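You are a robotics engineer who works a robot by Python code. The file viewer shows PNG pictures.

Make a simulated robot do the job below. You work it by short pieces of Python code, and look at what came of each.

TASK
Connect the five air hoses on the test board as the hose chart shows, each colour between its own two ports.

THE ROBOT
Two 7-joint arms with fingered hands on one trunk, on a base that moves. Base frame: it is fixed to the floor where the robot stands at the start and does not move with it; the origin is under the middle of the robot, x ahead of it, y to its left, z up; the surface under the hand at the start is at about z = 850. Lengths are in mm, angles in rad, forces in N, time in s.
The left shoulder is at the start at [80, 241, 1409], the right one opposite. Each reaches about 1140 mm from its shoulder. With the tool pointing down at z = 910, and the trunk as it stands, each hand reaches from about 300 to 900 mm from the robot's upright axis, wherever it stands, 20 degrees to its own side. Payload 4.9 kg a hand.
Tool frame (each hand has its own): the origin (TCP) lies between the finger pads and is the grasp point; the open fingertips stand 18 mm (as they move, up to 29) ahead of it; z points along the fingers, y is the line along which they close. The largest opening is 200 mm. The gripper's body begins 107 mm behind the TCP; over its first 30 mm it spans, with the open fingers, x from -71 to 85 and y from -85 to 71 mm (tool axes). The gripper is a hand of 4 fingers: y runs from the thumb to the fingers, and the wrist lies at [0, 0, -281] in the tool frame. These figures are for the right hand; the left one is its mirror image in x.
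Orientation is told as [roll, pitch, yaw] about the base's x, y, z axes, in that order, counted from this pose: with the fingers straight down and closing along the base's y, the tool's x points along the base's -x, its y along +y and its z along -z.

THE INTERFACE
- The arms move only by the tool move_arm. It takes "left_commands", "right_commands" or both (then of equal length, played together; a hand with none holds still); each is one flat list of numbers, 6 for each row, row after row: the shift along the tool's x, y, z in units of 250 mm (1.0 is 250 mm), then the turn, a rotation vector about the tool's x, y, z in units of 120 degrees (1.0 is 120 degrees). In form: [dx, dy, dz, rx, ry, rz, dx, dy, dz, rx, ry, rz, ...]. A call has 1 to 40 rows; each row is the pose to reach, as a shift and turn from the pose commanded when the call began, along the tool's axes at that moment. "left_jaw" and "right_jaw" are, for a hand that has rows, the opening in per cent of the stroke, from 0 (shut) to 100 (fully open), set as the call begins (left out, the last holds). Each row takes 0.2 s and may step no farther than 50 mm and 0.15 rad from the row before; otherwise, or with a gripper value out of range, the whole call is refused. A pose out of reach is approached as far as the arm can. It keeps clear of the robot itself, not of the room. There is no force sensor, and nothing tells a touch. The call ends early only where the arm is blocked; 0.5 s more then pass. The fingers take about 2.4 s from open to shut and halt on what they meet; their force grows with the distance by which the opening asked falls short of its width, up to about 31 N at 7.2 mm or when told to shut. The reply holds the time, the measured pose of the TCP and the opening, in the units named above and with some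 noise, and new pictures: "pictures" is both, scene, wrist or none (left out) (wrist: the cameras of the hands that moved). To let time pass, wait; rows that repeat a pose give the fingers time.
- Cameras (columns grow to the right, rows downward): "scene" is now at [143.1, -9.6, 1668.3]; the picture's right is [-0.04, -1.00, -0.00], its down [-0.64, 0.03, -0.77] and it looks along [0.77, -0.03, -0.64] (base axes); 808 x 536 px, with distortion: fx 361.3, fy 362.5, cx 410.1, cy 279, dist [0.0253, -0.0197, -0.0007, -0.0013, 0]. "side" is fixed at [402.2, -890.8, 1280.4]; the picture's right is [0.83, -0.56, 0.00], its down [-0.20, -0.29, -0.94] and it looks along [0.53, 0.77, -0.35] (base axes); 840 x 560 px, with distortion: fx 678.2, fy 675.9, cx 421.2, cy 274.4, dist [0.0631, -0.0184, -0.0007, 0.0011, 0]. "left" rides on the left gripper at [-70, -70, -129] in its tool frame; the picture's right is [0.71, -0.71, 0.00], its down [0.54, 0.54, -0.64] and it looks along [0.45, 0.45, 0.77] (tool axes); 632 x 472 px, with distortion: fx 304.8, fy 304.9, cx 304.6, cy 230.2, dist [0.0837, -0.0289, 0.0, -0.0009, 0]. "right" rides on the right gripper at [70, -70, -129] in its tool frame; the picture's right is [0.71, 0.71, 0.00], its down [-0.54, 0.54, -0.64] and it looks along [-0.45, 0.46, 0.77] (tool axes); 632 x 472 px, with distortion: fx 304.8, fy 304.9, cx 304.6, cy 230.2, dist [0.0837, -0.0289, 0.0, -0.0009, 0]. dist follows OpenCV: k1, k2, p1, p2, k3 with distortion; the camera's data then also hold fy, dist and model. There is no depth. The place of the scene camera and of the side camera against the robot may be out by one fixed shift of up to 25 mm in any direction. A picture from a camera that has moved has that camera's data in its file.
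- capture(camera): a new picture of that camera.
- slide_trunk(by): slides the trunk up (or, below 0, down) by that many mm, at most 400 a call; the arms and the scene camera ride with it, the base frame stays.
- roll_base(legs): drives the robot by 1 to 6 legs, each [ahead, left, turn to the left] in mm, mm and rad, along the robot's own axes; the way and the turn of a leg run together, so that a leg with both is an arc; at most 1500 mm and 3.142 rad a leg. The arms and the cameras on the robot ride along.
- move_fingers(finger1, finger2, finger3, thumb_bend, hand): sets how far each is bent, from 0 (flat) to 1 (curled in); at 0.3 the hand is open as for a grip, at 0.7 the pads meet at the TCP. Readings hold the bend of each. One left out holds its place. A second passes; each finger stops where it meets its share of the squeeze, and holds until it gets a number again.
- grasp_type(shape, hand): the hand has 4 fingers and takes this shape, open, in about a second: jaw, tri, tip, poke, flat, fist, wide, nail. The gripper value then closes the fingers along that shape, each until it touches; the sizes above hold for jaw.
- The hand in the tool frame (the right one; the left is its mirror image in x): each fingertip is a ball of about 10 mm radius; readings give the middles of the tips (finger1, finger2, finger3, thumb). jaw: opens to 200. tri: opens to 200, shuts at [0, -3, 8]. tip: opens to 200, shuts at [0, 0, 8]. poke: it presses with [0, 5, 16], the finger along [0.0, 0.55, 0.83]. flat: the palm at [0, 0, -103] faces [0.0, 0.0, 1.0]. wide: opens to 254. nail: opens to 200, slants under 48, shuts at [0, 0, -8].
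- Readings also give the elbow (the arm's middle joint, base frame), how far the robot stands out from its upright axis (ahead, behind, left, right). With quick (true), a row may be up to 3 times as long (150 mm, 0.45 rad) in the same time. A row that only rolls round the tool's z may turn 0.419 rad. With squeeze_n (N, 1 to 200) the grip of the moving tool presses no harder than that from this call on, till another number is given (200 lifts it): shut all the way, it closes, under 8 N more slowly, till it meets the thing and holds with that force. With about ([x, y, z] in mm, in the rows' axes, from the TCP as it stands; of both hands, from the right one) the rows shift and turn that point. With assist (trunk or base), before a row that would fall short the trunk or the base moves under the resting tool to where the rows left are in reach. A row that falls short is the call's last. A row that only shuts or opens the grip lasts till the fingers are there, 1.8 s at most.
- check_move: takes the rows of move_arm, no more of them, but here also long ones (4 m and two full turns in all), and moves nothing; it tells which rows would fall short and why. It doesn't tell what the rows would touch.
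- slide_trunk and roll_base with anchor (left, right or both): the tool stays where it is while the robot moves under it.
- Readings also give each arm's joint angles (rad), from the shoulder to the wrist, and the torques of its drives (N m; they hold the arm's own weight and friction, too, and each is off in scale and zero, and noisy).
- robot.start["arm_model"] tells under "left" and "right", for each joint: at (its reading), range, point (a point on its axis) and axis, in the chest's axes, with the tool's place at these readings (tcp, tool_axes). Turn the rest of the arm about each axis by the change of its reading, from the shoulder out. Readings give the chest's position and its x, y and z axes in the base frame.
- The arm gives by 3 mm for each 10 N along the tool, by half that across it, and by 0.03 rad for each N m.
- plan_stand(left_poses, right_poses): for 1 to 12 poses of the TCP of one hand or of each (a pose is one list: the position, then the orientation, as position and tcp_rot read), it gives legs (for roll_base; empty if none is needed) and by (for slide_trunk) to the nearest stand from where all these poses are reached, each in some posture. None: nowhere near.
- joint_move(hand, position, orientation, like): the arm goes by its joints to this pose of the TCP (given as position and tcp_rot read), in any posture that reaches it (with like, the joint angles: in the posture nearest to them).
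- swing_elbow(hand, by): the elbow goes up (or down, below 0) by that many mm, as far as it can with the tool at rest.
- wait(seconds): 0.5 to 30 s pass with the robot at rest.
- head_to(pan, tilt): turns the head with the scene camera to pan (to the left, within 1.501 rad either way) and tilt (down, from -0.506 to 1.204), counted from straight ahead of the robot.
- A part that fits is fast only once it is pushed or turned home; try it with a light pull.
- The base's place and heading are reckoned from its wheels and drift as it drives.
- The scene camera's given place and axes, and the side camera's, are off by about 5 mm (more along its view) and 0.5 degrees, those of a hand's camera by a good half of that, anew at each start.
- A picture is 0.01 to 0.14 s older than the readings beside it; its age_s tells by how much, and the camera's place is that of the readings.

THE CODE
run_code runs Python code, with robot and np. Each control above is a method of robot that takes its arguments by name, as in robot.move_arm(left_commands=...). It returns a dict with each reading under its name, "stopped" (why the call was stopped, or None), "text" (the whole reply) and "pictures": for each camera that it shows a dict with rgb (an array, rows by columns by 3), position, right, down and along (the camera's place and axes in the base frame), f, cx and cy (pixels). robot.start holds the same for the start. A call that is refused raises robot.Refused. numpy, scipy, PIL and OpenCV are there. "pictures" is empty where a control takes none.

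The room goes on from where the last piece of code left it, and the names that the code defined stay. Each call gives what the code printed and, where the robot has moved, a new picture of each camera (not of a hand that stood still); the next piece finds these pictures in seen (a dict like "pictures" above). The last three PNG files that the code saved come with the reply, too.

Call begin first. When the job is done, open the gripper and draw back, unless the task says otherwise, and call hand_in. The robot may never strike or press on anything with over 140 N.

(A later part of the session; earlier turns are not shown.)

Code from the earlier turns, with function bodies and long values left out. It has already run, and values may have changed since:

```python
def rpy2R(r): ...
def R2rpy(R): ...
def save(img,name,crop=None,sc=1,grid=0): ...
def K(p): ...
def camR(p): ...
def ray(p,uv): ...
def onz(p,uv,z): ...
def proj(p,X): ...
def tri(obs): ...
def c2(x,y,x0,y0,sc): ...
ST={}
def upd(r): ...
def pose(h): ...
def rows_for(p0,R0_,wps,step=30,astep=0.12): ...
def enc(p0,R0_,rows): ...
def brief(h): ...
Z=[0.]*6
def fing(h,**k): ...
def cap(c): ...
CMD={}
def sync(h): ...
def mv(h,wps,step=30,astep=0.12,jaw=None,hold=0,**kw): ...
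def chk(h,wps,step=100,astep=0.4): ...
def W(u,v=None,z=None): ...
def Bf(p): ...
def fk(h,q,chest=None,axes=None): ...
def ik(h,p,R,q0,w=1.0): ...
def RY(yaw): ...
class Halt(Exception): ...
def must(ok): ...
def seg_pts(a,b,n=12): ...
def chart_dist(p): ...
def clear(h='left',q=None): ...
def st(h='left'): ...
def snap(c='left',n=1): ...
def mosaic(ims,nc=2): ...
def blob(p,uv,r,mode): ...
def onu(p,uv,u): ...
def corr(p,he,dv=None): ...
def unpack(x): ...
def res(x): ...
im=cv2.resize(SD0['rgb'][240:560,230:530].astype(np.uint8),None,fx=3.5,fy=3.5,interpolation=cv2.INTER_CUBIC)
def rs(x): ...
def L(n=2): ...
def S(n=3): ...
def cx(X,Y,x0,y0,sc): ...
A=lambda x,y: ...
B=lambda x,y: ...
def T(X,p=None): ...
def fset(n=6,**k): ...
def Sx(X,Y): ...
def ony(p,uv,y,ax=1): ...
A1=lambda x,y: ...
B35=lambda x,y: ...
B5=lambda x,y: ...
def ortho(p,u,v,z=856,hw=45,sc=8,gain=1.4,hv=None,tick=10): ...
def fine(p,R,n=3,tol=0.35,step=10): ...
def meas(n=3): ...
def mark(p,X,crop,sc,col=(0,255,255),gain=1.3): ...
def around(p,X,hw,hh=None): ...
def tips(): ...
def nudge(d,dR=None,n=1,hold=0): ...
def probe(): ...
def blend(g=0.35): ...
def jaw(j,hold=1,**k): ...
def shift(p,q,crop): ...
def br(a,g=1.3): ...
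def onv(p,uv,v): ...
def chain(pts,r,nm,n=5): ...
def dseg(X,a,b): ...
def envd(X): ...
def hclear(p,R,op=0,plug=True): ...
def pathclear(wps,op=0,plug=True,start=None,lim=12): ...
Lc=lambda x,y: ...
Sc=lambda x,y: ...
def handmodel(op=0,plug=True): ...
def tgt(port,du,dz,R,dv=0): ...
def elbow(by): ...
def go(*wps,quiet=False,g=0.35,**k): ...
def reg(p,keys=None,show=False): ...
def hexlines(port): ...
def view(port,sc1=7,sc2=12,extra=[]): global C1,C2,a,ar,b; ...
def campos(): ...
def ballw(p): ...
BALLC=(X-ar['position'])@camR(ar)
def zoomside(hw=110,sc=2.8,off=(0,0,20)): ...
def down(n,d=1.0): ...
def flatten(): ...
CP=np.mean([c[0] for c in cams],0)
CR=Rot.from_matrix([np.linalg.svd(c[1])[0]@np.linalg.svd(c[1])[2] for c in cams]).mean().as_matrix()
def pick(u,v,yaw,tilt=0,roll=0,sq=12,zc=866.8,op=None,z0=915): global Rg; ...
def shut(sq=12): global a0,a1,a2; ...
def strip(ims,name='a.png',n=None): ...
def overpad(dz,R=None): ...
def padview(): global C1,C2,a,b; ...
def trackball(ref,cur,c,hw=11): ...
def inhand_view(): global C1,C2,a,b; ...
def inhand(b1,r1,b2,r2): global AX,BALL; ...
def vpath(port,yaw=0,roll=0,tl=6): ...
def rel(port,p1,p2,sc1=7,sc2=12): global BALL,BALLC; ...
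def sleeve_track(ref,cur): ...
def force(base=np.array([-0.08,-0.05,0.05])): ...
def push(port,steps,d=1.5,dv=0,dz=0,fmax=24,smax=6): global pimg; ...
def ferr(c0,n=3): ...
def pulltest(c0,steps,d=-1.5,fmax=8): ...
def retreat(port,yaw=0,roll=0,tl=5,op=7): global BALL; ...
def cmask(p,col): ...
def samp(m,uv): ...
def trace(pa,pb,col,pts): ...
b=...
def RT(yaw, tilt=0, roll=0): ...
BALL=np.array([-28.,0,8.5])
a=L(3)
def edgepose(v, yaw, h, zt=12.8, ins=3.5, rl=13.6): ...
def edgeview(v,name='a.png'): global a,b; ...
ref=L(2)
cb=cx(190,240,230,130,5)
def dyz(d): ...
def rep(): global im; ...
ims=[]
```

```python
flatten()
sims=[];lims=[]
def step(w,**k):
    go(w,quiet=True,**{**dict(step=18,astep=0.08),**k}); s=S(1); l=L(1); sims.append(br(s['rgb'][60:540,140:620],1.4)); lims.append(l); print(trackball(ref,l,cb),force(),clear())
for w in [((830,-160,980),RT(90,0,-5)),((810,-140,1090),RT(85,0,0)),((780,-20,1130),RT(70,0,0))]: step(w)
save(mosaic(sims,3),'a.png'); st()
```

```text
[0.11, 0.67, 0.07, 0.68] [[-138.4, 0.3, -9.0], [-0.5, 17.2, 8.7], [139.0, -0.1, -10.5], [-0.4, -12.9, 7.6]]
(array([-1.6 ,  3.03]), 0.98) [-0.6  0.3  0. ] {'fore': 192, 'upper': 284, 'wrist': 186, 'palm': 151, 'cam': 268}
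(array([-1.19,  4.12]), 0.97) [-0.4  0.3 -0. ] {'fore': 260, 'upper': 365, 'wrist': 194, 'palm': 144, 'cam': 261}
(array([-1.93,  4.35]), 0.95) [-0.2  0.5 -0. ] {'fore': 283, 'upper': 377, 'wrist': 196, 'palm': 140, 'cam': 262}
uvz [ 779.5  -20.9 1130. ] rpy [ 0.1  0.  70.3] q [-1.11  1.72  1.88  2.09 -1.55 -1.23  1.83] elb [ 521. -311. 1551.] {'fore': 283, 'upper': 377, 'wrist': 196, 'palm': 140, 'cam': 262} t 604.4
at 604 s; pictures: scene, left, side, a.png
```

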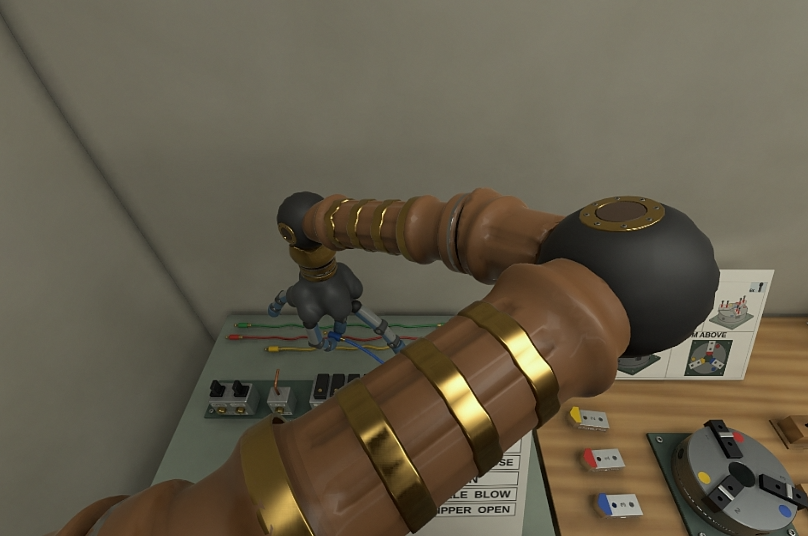

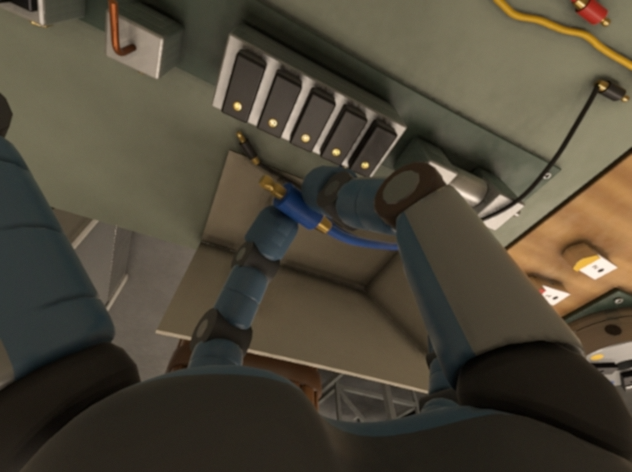

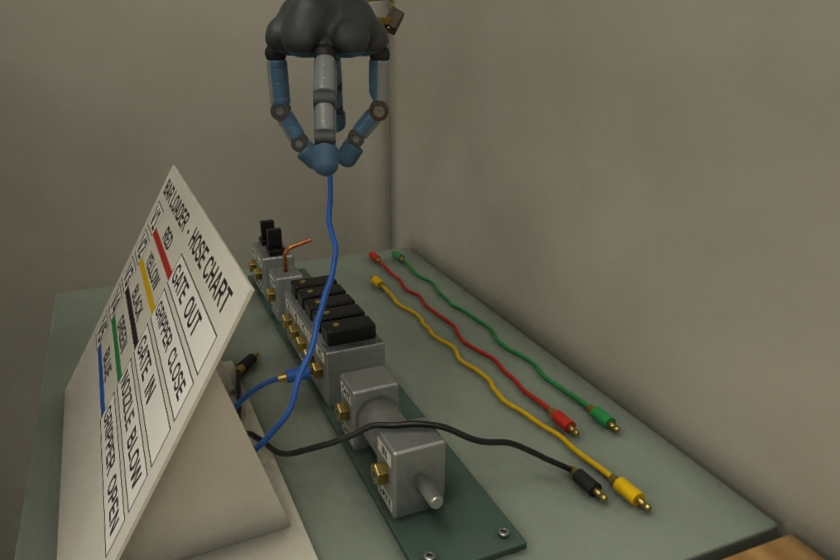

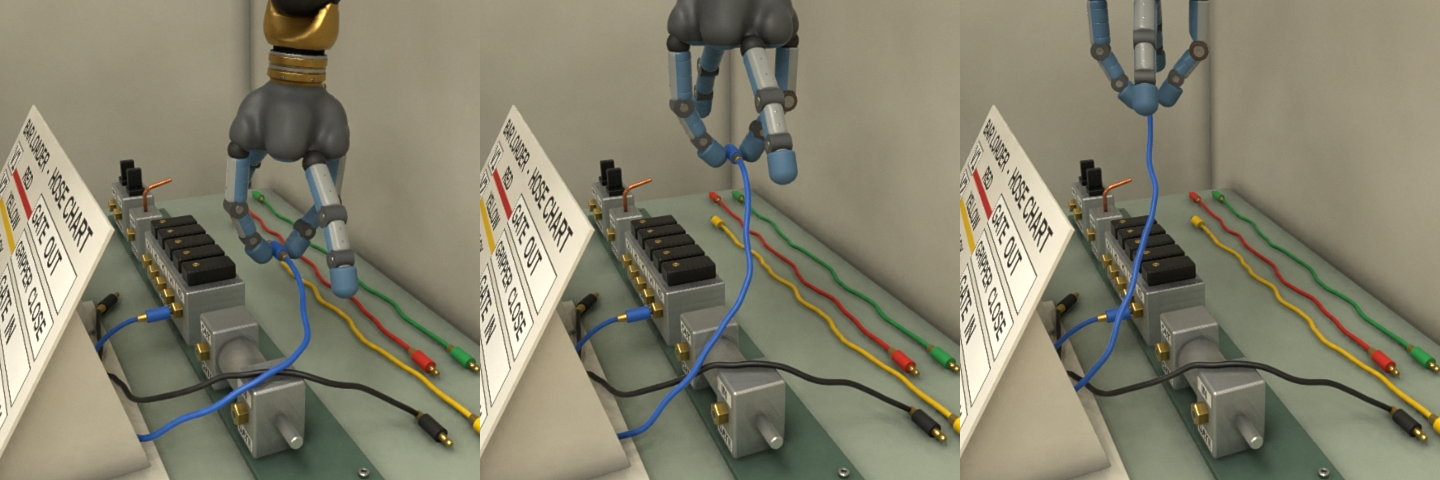

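```python
sims=[]
for w in [((770,70,1120),RT(55,0,0)),((750,150,1095),RT(35,0,0)),((735,215,1060),RT(15,0,0))]: step(w)
save(mosaic(sims,3),'a.png'); st()
```

```text
(array([-1.53,  3.34]), 0.97) [-0.6  1.  -0. ] {'fore': 272, 'upper': 349, 'wrist': 186, 'palm': 131, 'cam': 262}
(array([-1.75,  3.95]), 0.97) [ 0.1  0.4 -0. ] {'fore': 254, 'upper': 318, 'wrist': 183, 'palm': 132, 'cam': 245}
(array([-2.1 ,  4.45]), 0.96) [0.3 0.1 0. ] {'fore': 233, 'upper': 280, 'wrist': 200, 'palm': 156, 'cam': 227}
uvz [ 735.1  216.1 1060.6] rpy [-0.2 -0.3 14.9] q [-0.66  1.52  1.92  2.12 -1.33 -1.3   0.32] elb [ 665. -174. 1463.] {'fore': 233, 'upper': 280, 'wrist': 200, 'palm': 156, 'cam': 227} t 609.2
at 609 s; pictures: scene, left, side, a.png
```

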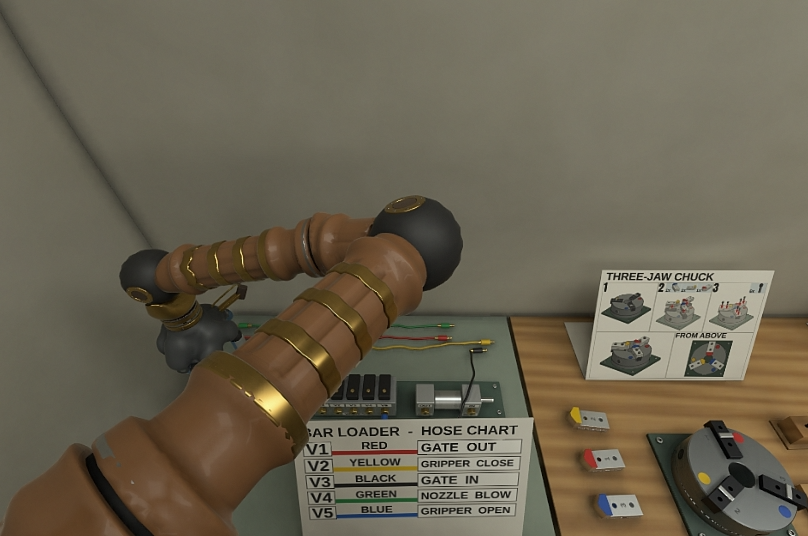

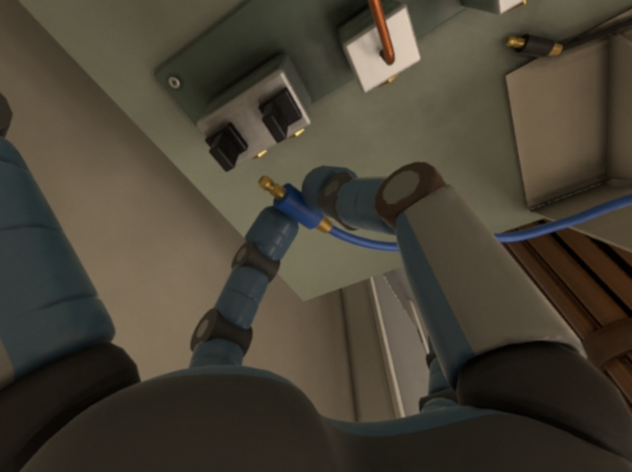

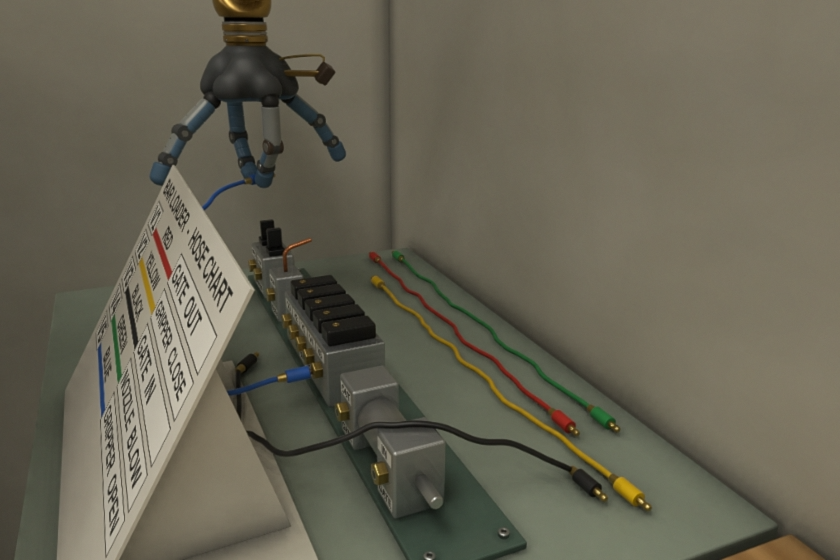

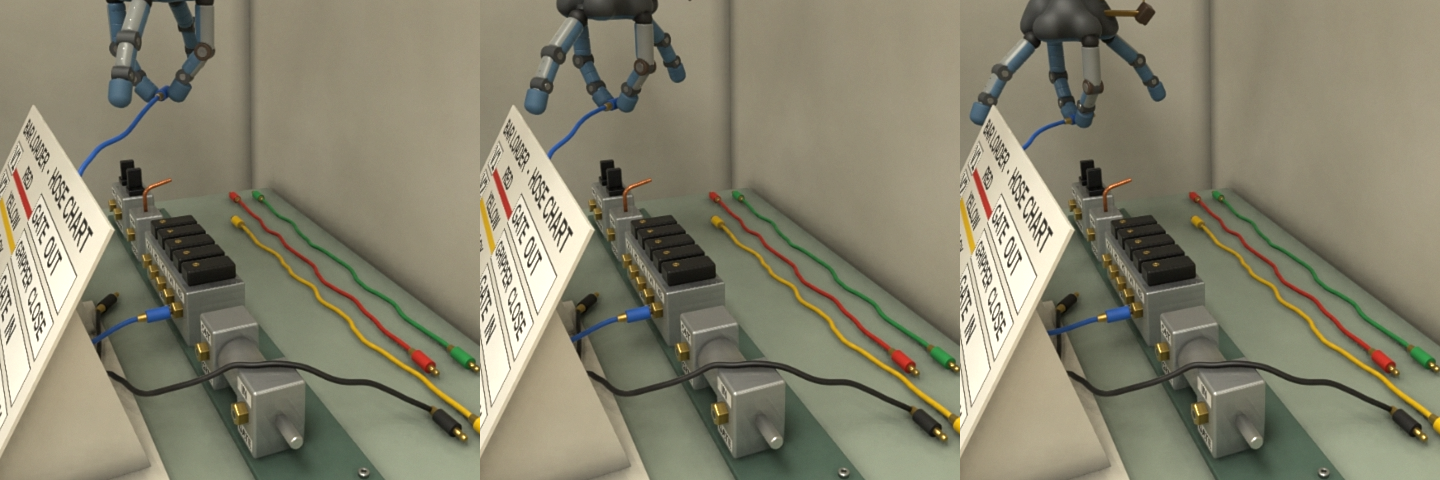

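```python
go(((700,255,1020),RT(0,0,0)),step=15)
def inhand():
    global a,b,C1,C2
    a=L(3);b=S(6); C1=(245,155,345,255);C2=around(b,pose('left')[0]+[0,0,-8],25)
    save(np.hstack([mark(a,[],C1,7,gain=1.4),mark(b,[],C2,14,gain=1.8)]),'a.png');print(C2)
inhand(); save(br(a['rgb'],1.4),'b.png',sc=1.5); print(force())
```

```text
uvz [ 700.   255.1 1019. ] rpy [ 0.1  0.  -0. ] q [-0.59  1.41  1.96  2.12 -1.22 -1.34 -0.04] elb [ 672. -145. 1414.] {'fore': 195, 'upper': 232, 'wrist': 204, 'palm': 167, 'cam': 192} t 610.7
(207, 176, 257, 226)
[ 0.1  0.3 -0. ]
at 611 s; pictures: scene, left, side, a.png, b.png
```

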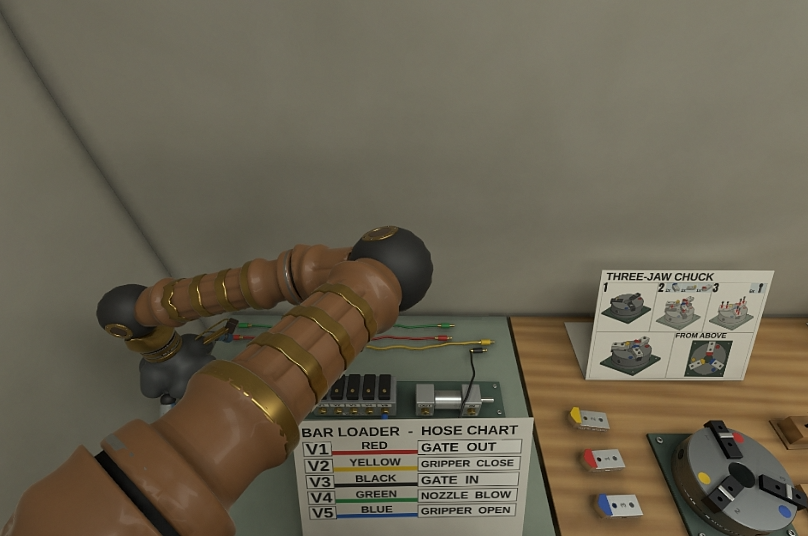

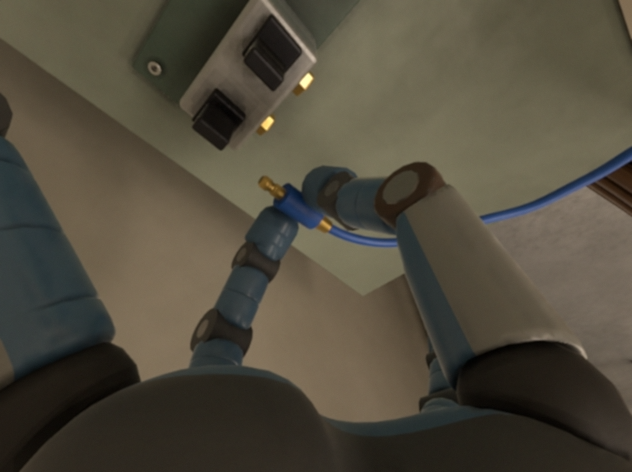

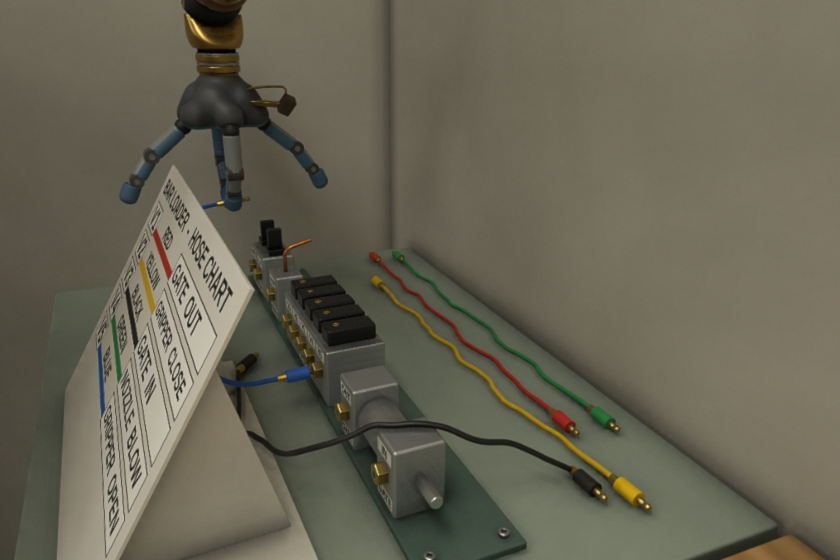

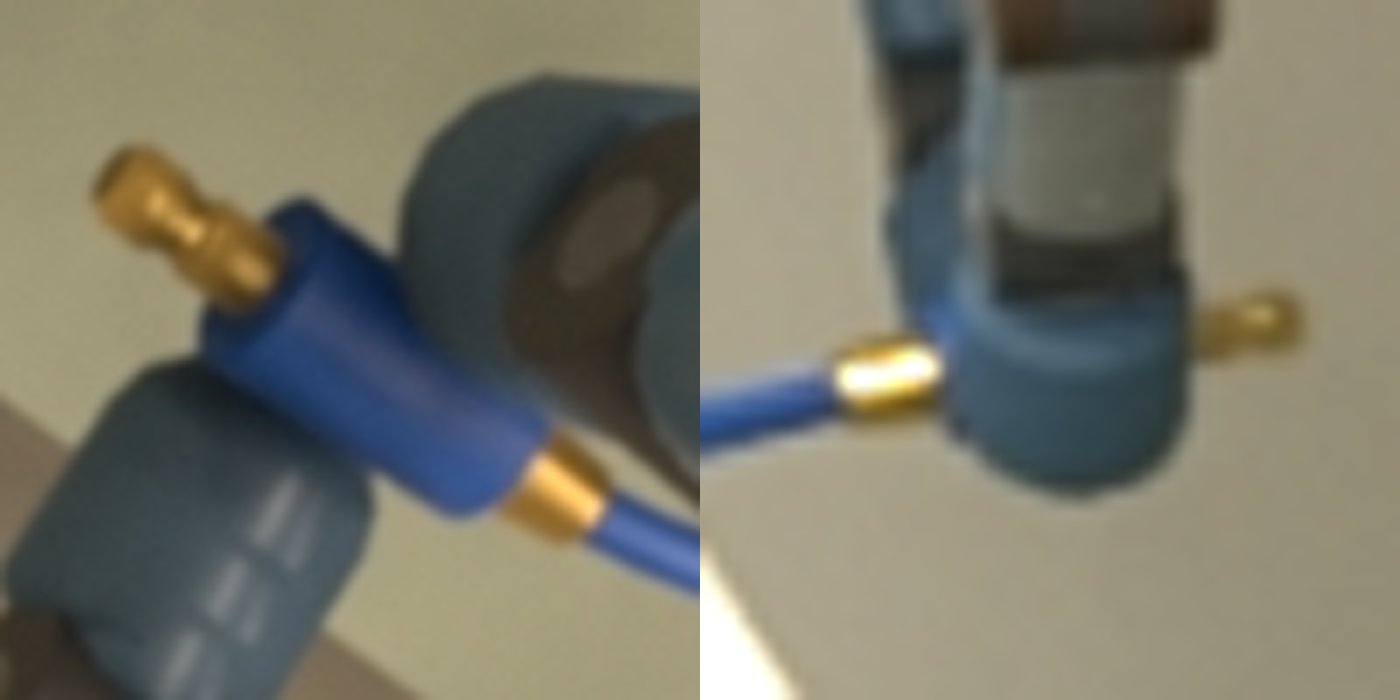

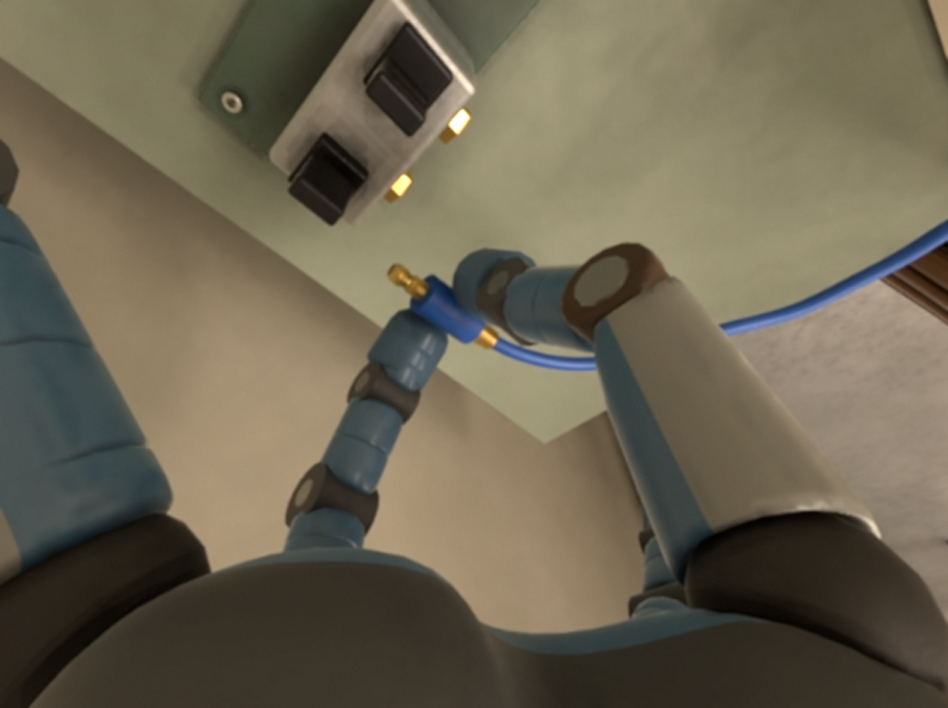

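```python
def plugaxis(bl,bs,fl,fs):
    global BALL,AXT,BALLC
    P=[]
    for l_,s_ in ((bl,bs),(fl,fs)):
        u1=cx(l_[0],l_[1],C1[0],C1[1],7);u2=cx(s_[0]-700,s_[1],C2[0],C2[1],14)
        X,e=tri([(a,u1),(b,u2)]); o,dd=ray(a,u1); X=o+dd*((X-o)@dd)
        P.append(CP+CR@((X-a['position'])@camR(a))); print(P[-1].round(2),e)
    BALL=P[0]; AXT=(P[0]-P[1]); print('len',np.linalg.norm(AXT).round(1)); AXT/=np.linalg.norm(AXT)
    print('pitch(up+) %.1f yaw(+y) %.1f'%(np.degrees(np.arcsin(-AXT[2])),np.degrees(np.arcsin(AXT[1]))))
plugaxis((140,192),(1268,322),(557,490),(887,378))
```

```text
[-25.91   3.     7.71] [0.2, 0.2]
[17.03  0.57  8.05] [0.7, 0.7]
len 43.0
pitch(up+) 0.5 yaw(+y) 3.2
at 611 s; pictures: none, as the robot has not moved
```

```python
Ri=RT(-2.8,0.5,0)
pth=[tgt('OPEN',-12,70,Ri),tgt('OPEN',-9,30,Ri),tgt('OPEN',-8,10,Ri),tgt('OPEN',-8,0,Ri)]
print(pathclear(pth))
go(*pth,step=10)
view('OPEN'); print(force(),trackball(ref,a,cb))
save(br(a['rgb'],1.4),'b.png',sc=1.5)
```

```text
[681.3 272.6 973.1] {}
[684.3 272.6 933.1] {}
[685.3 272.6 913.1] {}
[685.3 272.6 903.1] {'f1-jawtop': 6.2}
6.213360796849162
uvz [684.4 273.  902.7] rpy [ 0.2 -0.2 -3. ] q [-0.53  1.25  2.11  1.97 -1.03 -1.24 -0.11] elb [ 670. -109. 1337.] {'fore': 109, 'upper': 158, 'wrist': 207, 'palm': 188, 'cam': 205} t 615.1
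no dots
(215, 133, 311, 229) (216, 238, 272, 294)
[0. 0. 0.] (array([-1.87,  4.75]), 0.96)
at 615 s; pictures: scene, left, side, a.png, b.png
```

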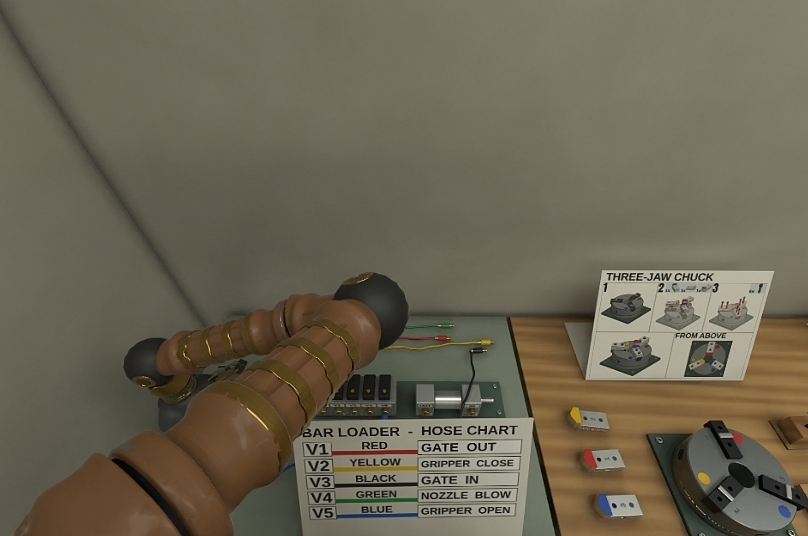

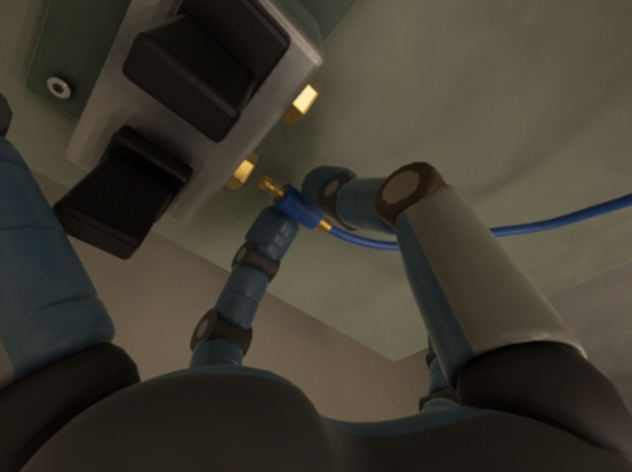

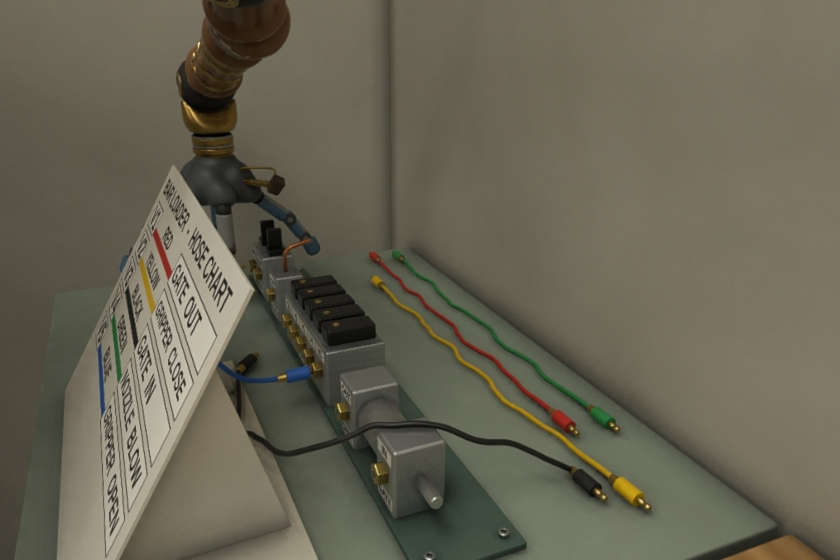

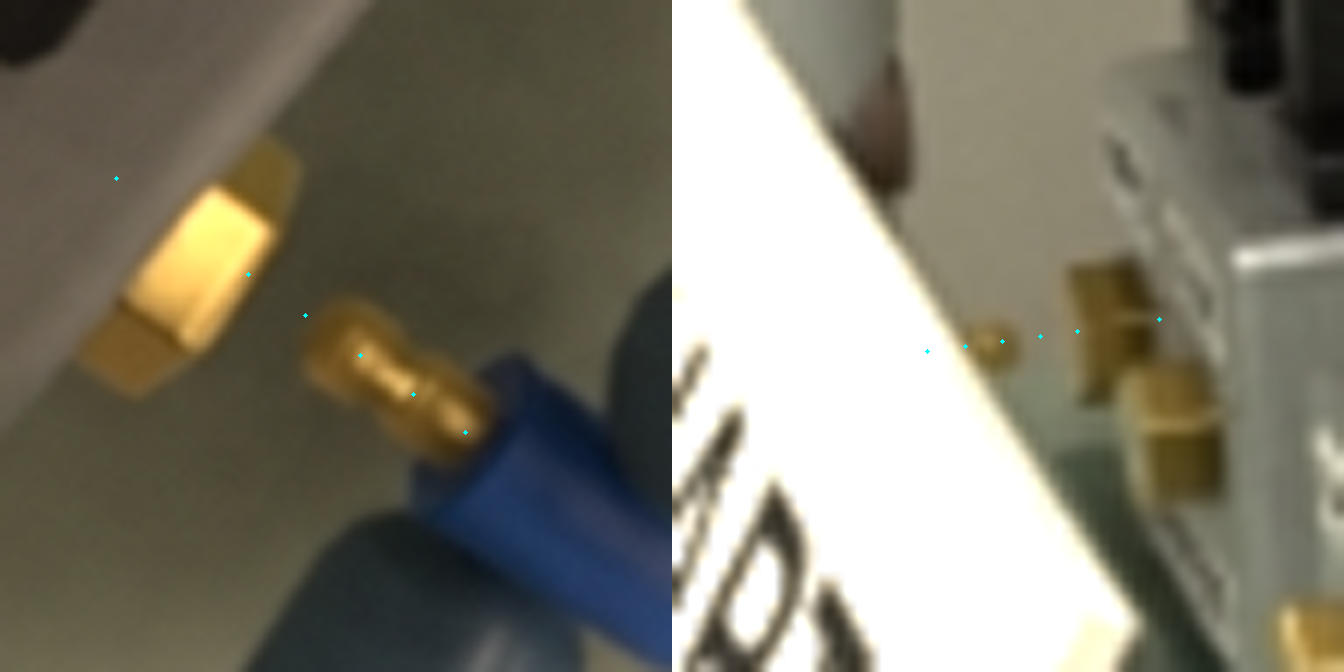

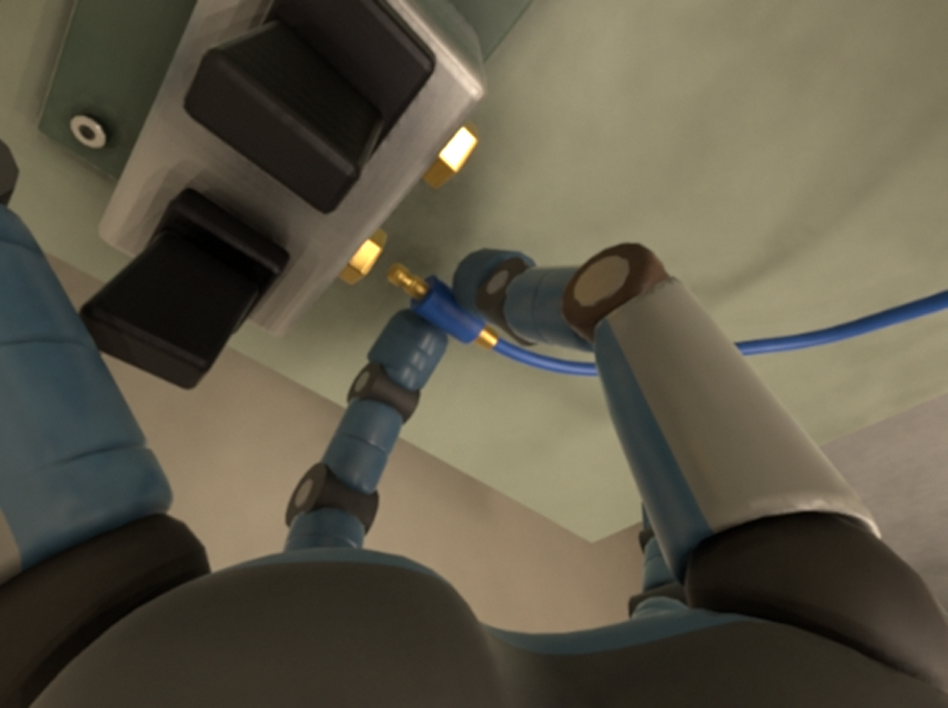

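```python
def rel2(hl,hs,bl,bs,sc1=7,sc2=12):
    # hl, hs: two opposite front corners of the hex in left / side view; bl, bs: ball
    f1=lambda p:cx(p[0],p[1],C1[0],C1[1],sc1); f2=lambda p:cx(p[0]-672,p[1],C2[0],C2[1],sc2)
    H,e1=tri([(ar,f1(np.mean(hl,0))),(b,f2(np.mean(hs,0)))]); X,e2=tri([(ar,f1(bl)),(b,f2(bs))])
    def onl(X,p): o,dd=ray(ar,f1(p)); return o+dd*((X-o)@dd)
    H=onl(H,np.mean(hl,0))-W(1,0,0); X=onl(X,bl)
    print('hex',Bf(H).round(1),e1,'ball tool',(CP+CR@((X-ar['position'])@camR(ar))).round(1),e2,'rel',Bf(X-H).round(2)); return Bf(X-H)
d=rel2([(302,163),(137,399)],[(1068,268),(1087,402)],(352,350),(992,347))
nudge((-5.5-d[0],-d[1],-d[2]),n=2,hold=2)
view('OPEN'); print(force())
```

```text
hex [719.2 277.2 893.9] [0.1, 0.1] ball tool [-25.2   3.8   8.9] [0.8, 0.8] rel [-9.59 -1.88  0.02]
no dots
(222, 133, 318, 229) (216, 238, 272, 294)
[0.1 0.2 0. ]
at 616 s; pictures: scene, left, side, a.png
```

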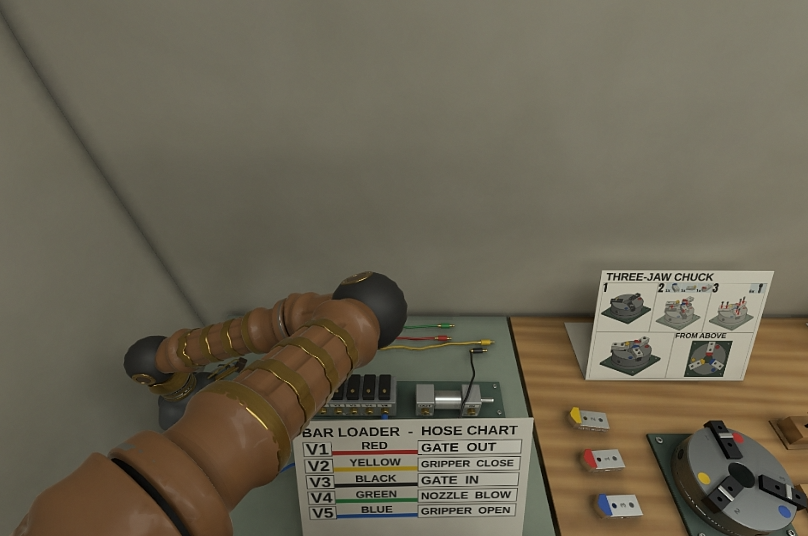

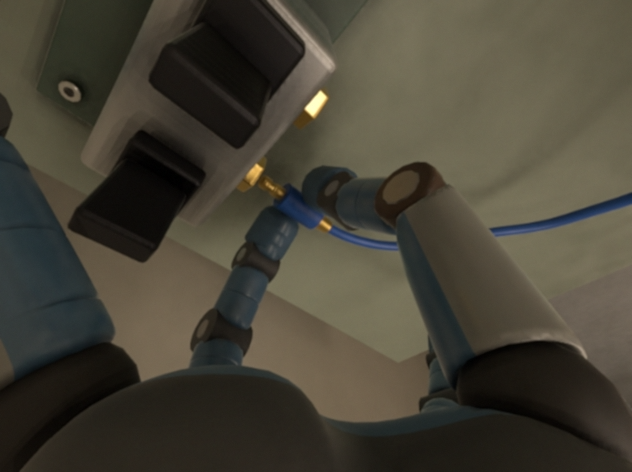

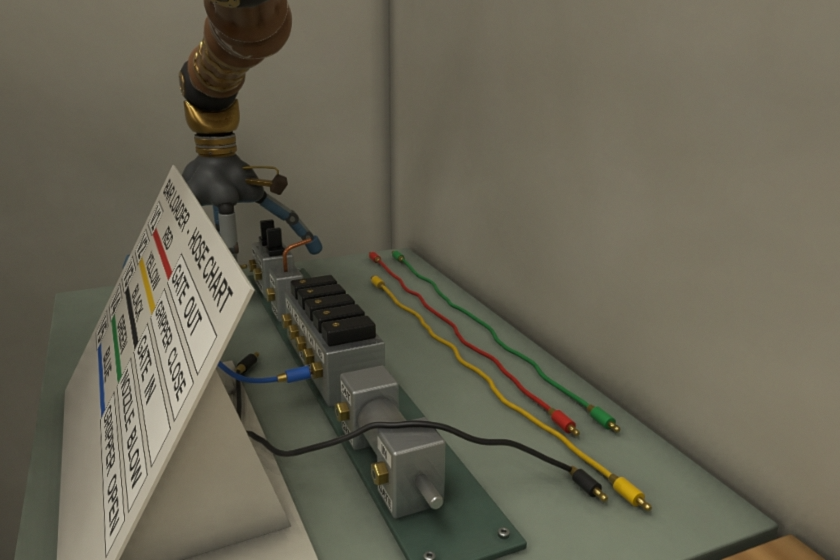

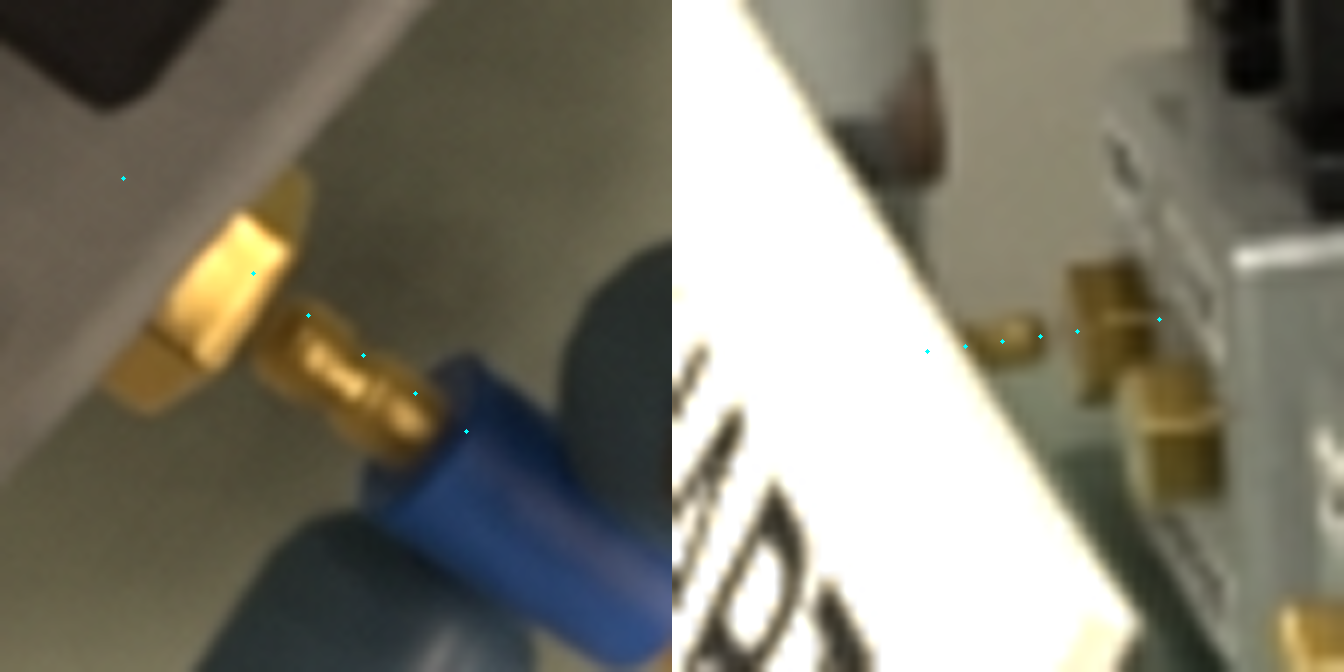

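```python
d=rel2([(314,185),(150,416)],[(1068,268),(1087,402)],(302,351),(1019,338))
nudge((0,-0.7*d[1],-0.7*d[2]),hold=1)
REF=a; PUSH=[d[0]]
def push2(n,d=1.4,fmax=12.5,smax=4):
    global pims
    pims=[]
    for i in range(n):
        nudge((d,0,0),hold=1); im=L(1); pims.append(im); PUSH[0]+=d; sl=sleeve_track(REF,im); f=force()
        print('cmd %.1f'%PUSH[0],'slip',sl,'F',f,'u %.1f'%Bf(pose('left')[0])[0])
        if not np.linalg.norm(sl)<smax: print('slip!'); break
        if abs(f[0])>fmax and f[0]*d>0: print('force'); break
        if abs(f[0])>fmax+2: print('force'); break
push2(8)
view('OPEN')
```

```text
hex [717.9 277.9 894.3] [0.6, 0.6] ball tool [-25.2   3.9   8.9] [0.2, 0.2] rel [-5.35 -0.04  0.02]
cmd -4.0 slip [-0.02 -0.01] F [-0.6 -0.2 -0. ] u 690.9
cmd -2.6 slip [0.01 0.02] F [-0.2 -0.2 -0. ] u 692.1
cmd -1.2 slip [ 0.03 -0.02] F [-0.5  0.1 -0. ] u 693.7
cmd 0.2 slip [ 0.24 -0.09] F [-0.4 -0.2 -0. ] u 694.3
cmd 1.6 slip [0.49 0.23] F [ 1.  -0.3  0. ] u 695.9
cmd 3.0 slip [1.57 0.91] F [ 1.5 -0.2  0. ] u 697.8
cmd 4.4 slip [2.62 0.52] F [ 1.3 -0.2  0. ] u 699.7
cmd 5.8 slip [2.88 0.54] F [ 1.6 -0.5  0. ] u 700.1
no dots
(238, 144, 334, 240) (216, 238, 272, 294)
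at 622 s; pictures: scene, left, side, a.png
```

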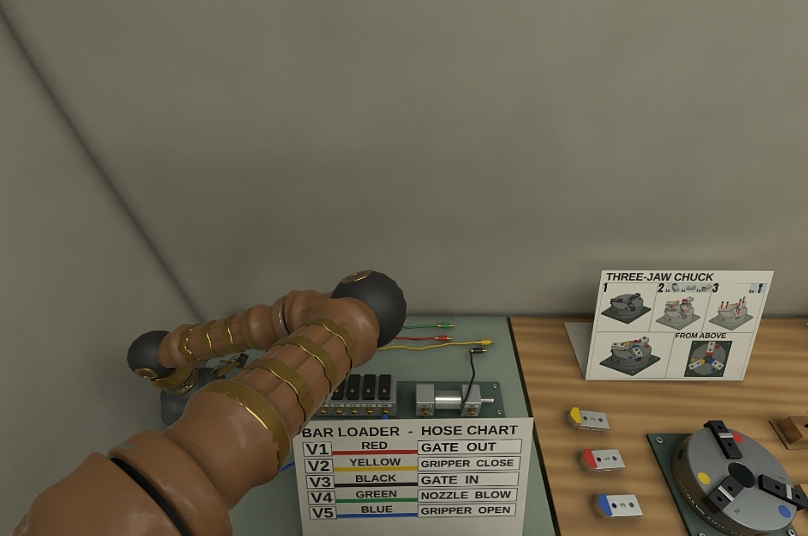

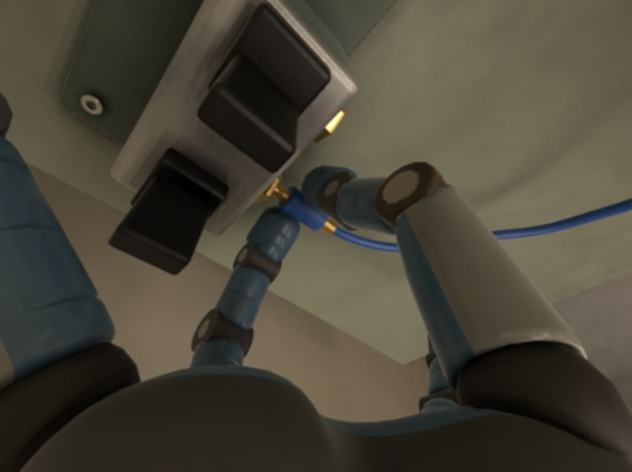

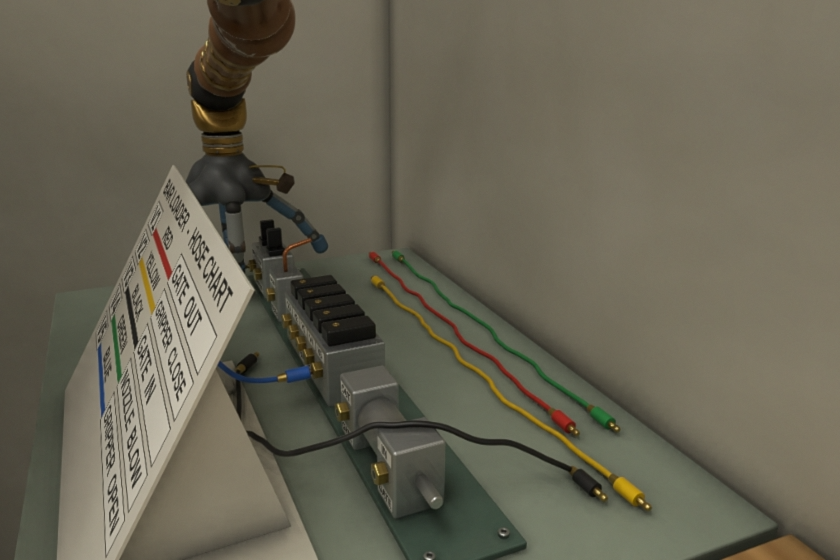

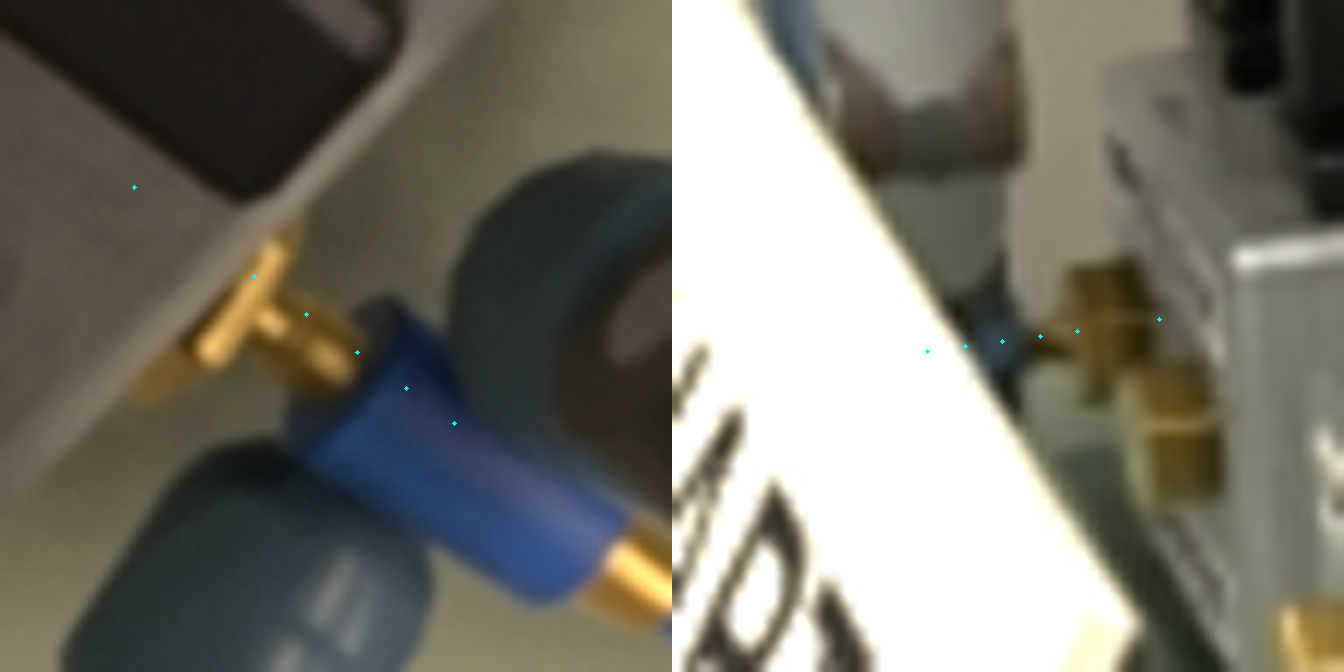

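```python
print(ST['left_bend'],ST['left_fingertips']); i0=L(2)
r=upd(robot.move_fingers(hand='left',finger2=0.76,thumb_bend=0.76)); print(r['left_bend'],r['left_fingertips']); i1=L(2)
r=upd(robot.wait(seconds=1.0)); print(r['left_bend'],r['left_fingertips'],force()); i2=L(2)
print(sleeve_track(i0,i2)); strip([i0,i1,i2])
```

```text
[0.11, 0.67, 0.07, 0.68] [[-138.4, 0.3, -9.0], [-0.1, 17.4, 8.8], [139.0, -0.1, -10.5], [-0.4, -12.9, 7.6]]
[0.11, 0.66, 0.07, 0.69] [[-138.4, 0.3, -9.0], [-0.5, 18.6, 9.5], [139.0, -0.1, -10.5], [-0.3, -10.8, 7.7]]
[0.11, 0.66, 0.07, 0.69] [[-138.4, 0.3, -9.0], [-0.5, 18.6, 9.5], [139.0, -0.1, -10.5], [-0.3, -10.8, 7.7]] [1.7 0.9 0. ]
[-2.46  1.89]
at 623 s; pictures: scene, side, a.png
```

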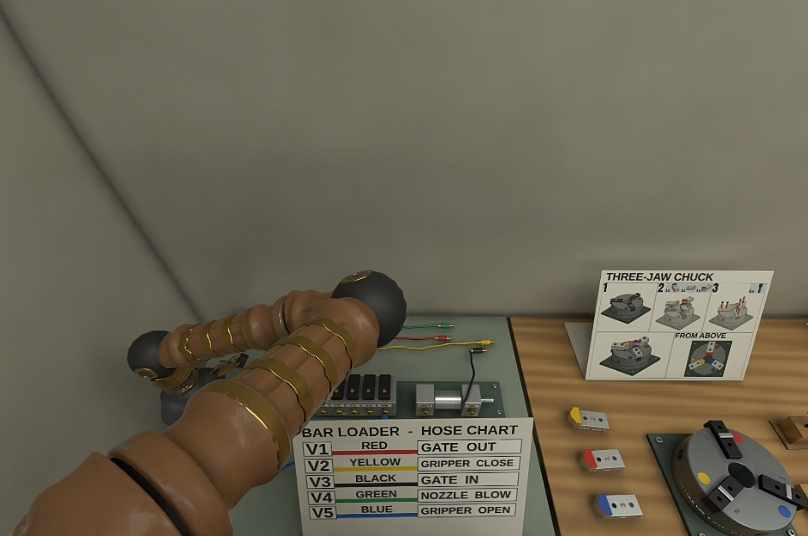

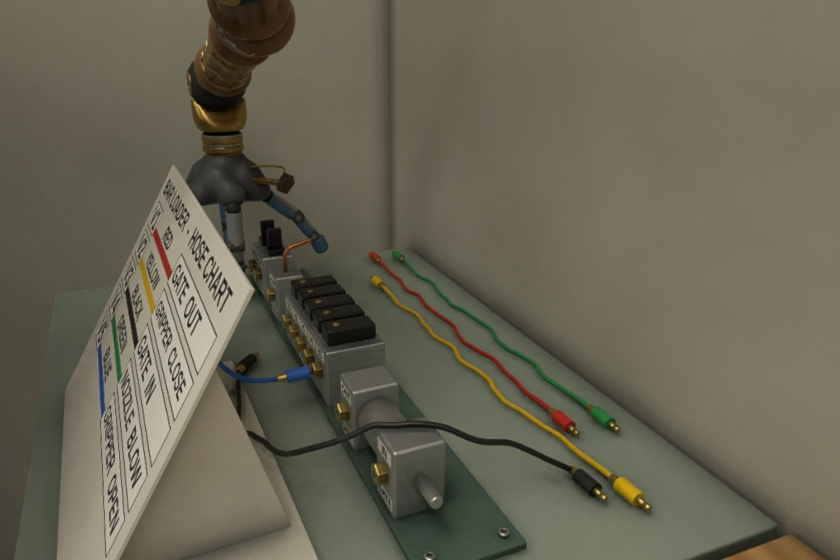

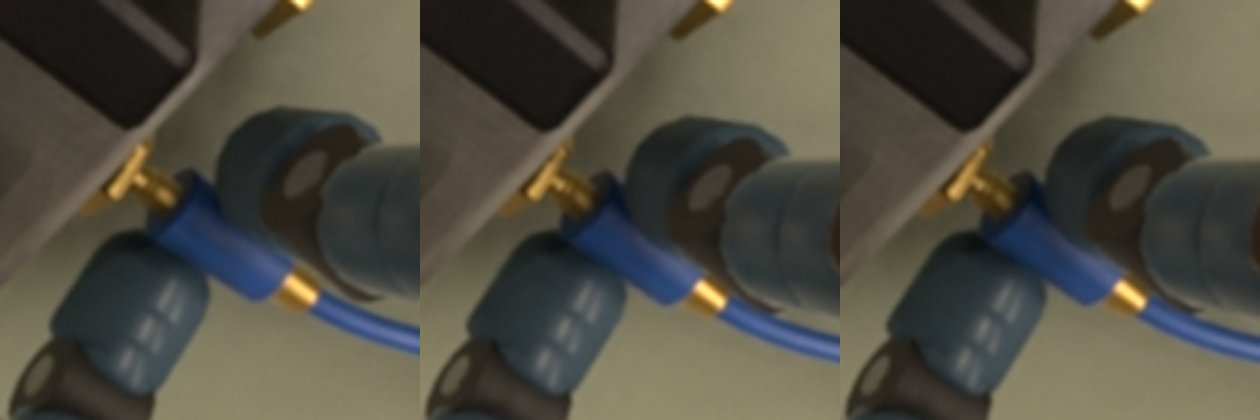

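```python
nudge((0,-1.5,0),hold=2); REF=L(2); print(force())
push2(5,smax=3)
view('OPEN'); strip([REF]+pims,'b.png')
```

```text
[1.5 0.2 0. ]
cmd 7.2 slip [0.46 0.12] F [3.  0.2 0. ] u 700.8
cmd 8.6 slip [1.   0.18] F [4.2 1.1 0. ] u 700.1
cmd 10.0 slip [1.88 0.53] F [5.4 1.  0. ] u 701.8
cmd 11.4 slip [2.79 1.25] F [5.5 0.9 0. ] u 702.9
slip!
no dots
(241, 149, 337, 245) (216, 238, 272, 294)
at 626 s; pictures: scene, left, side, a.png, b.png
```

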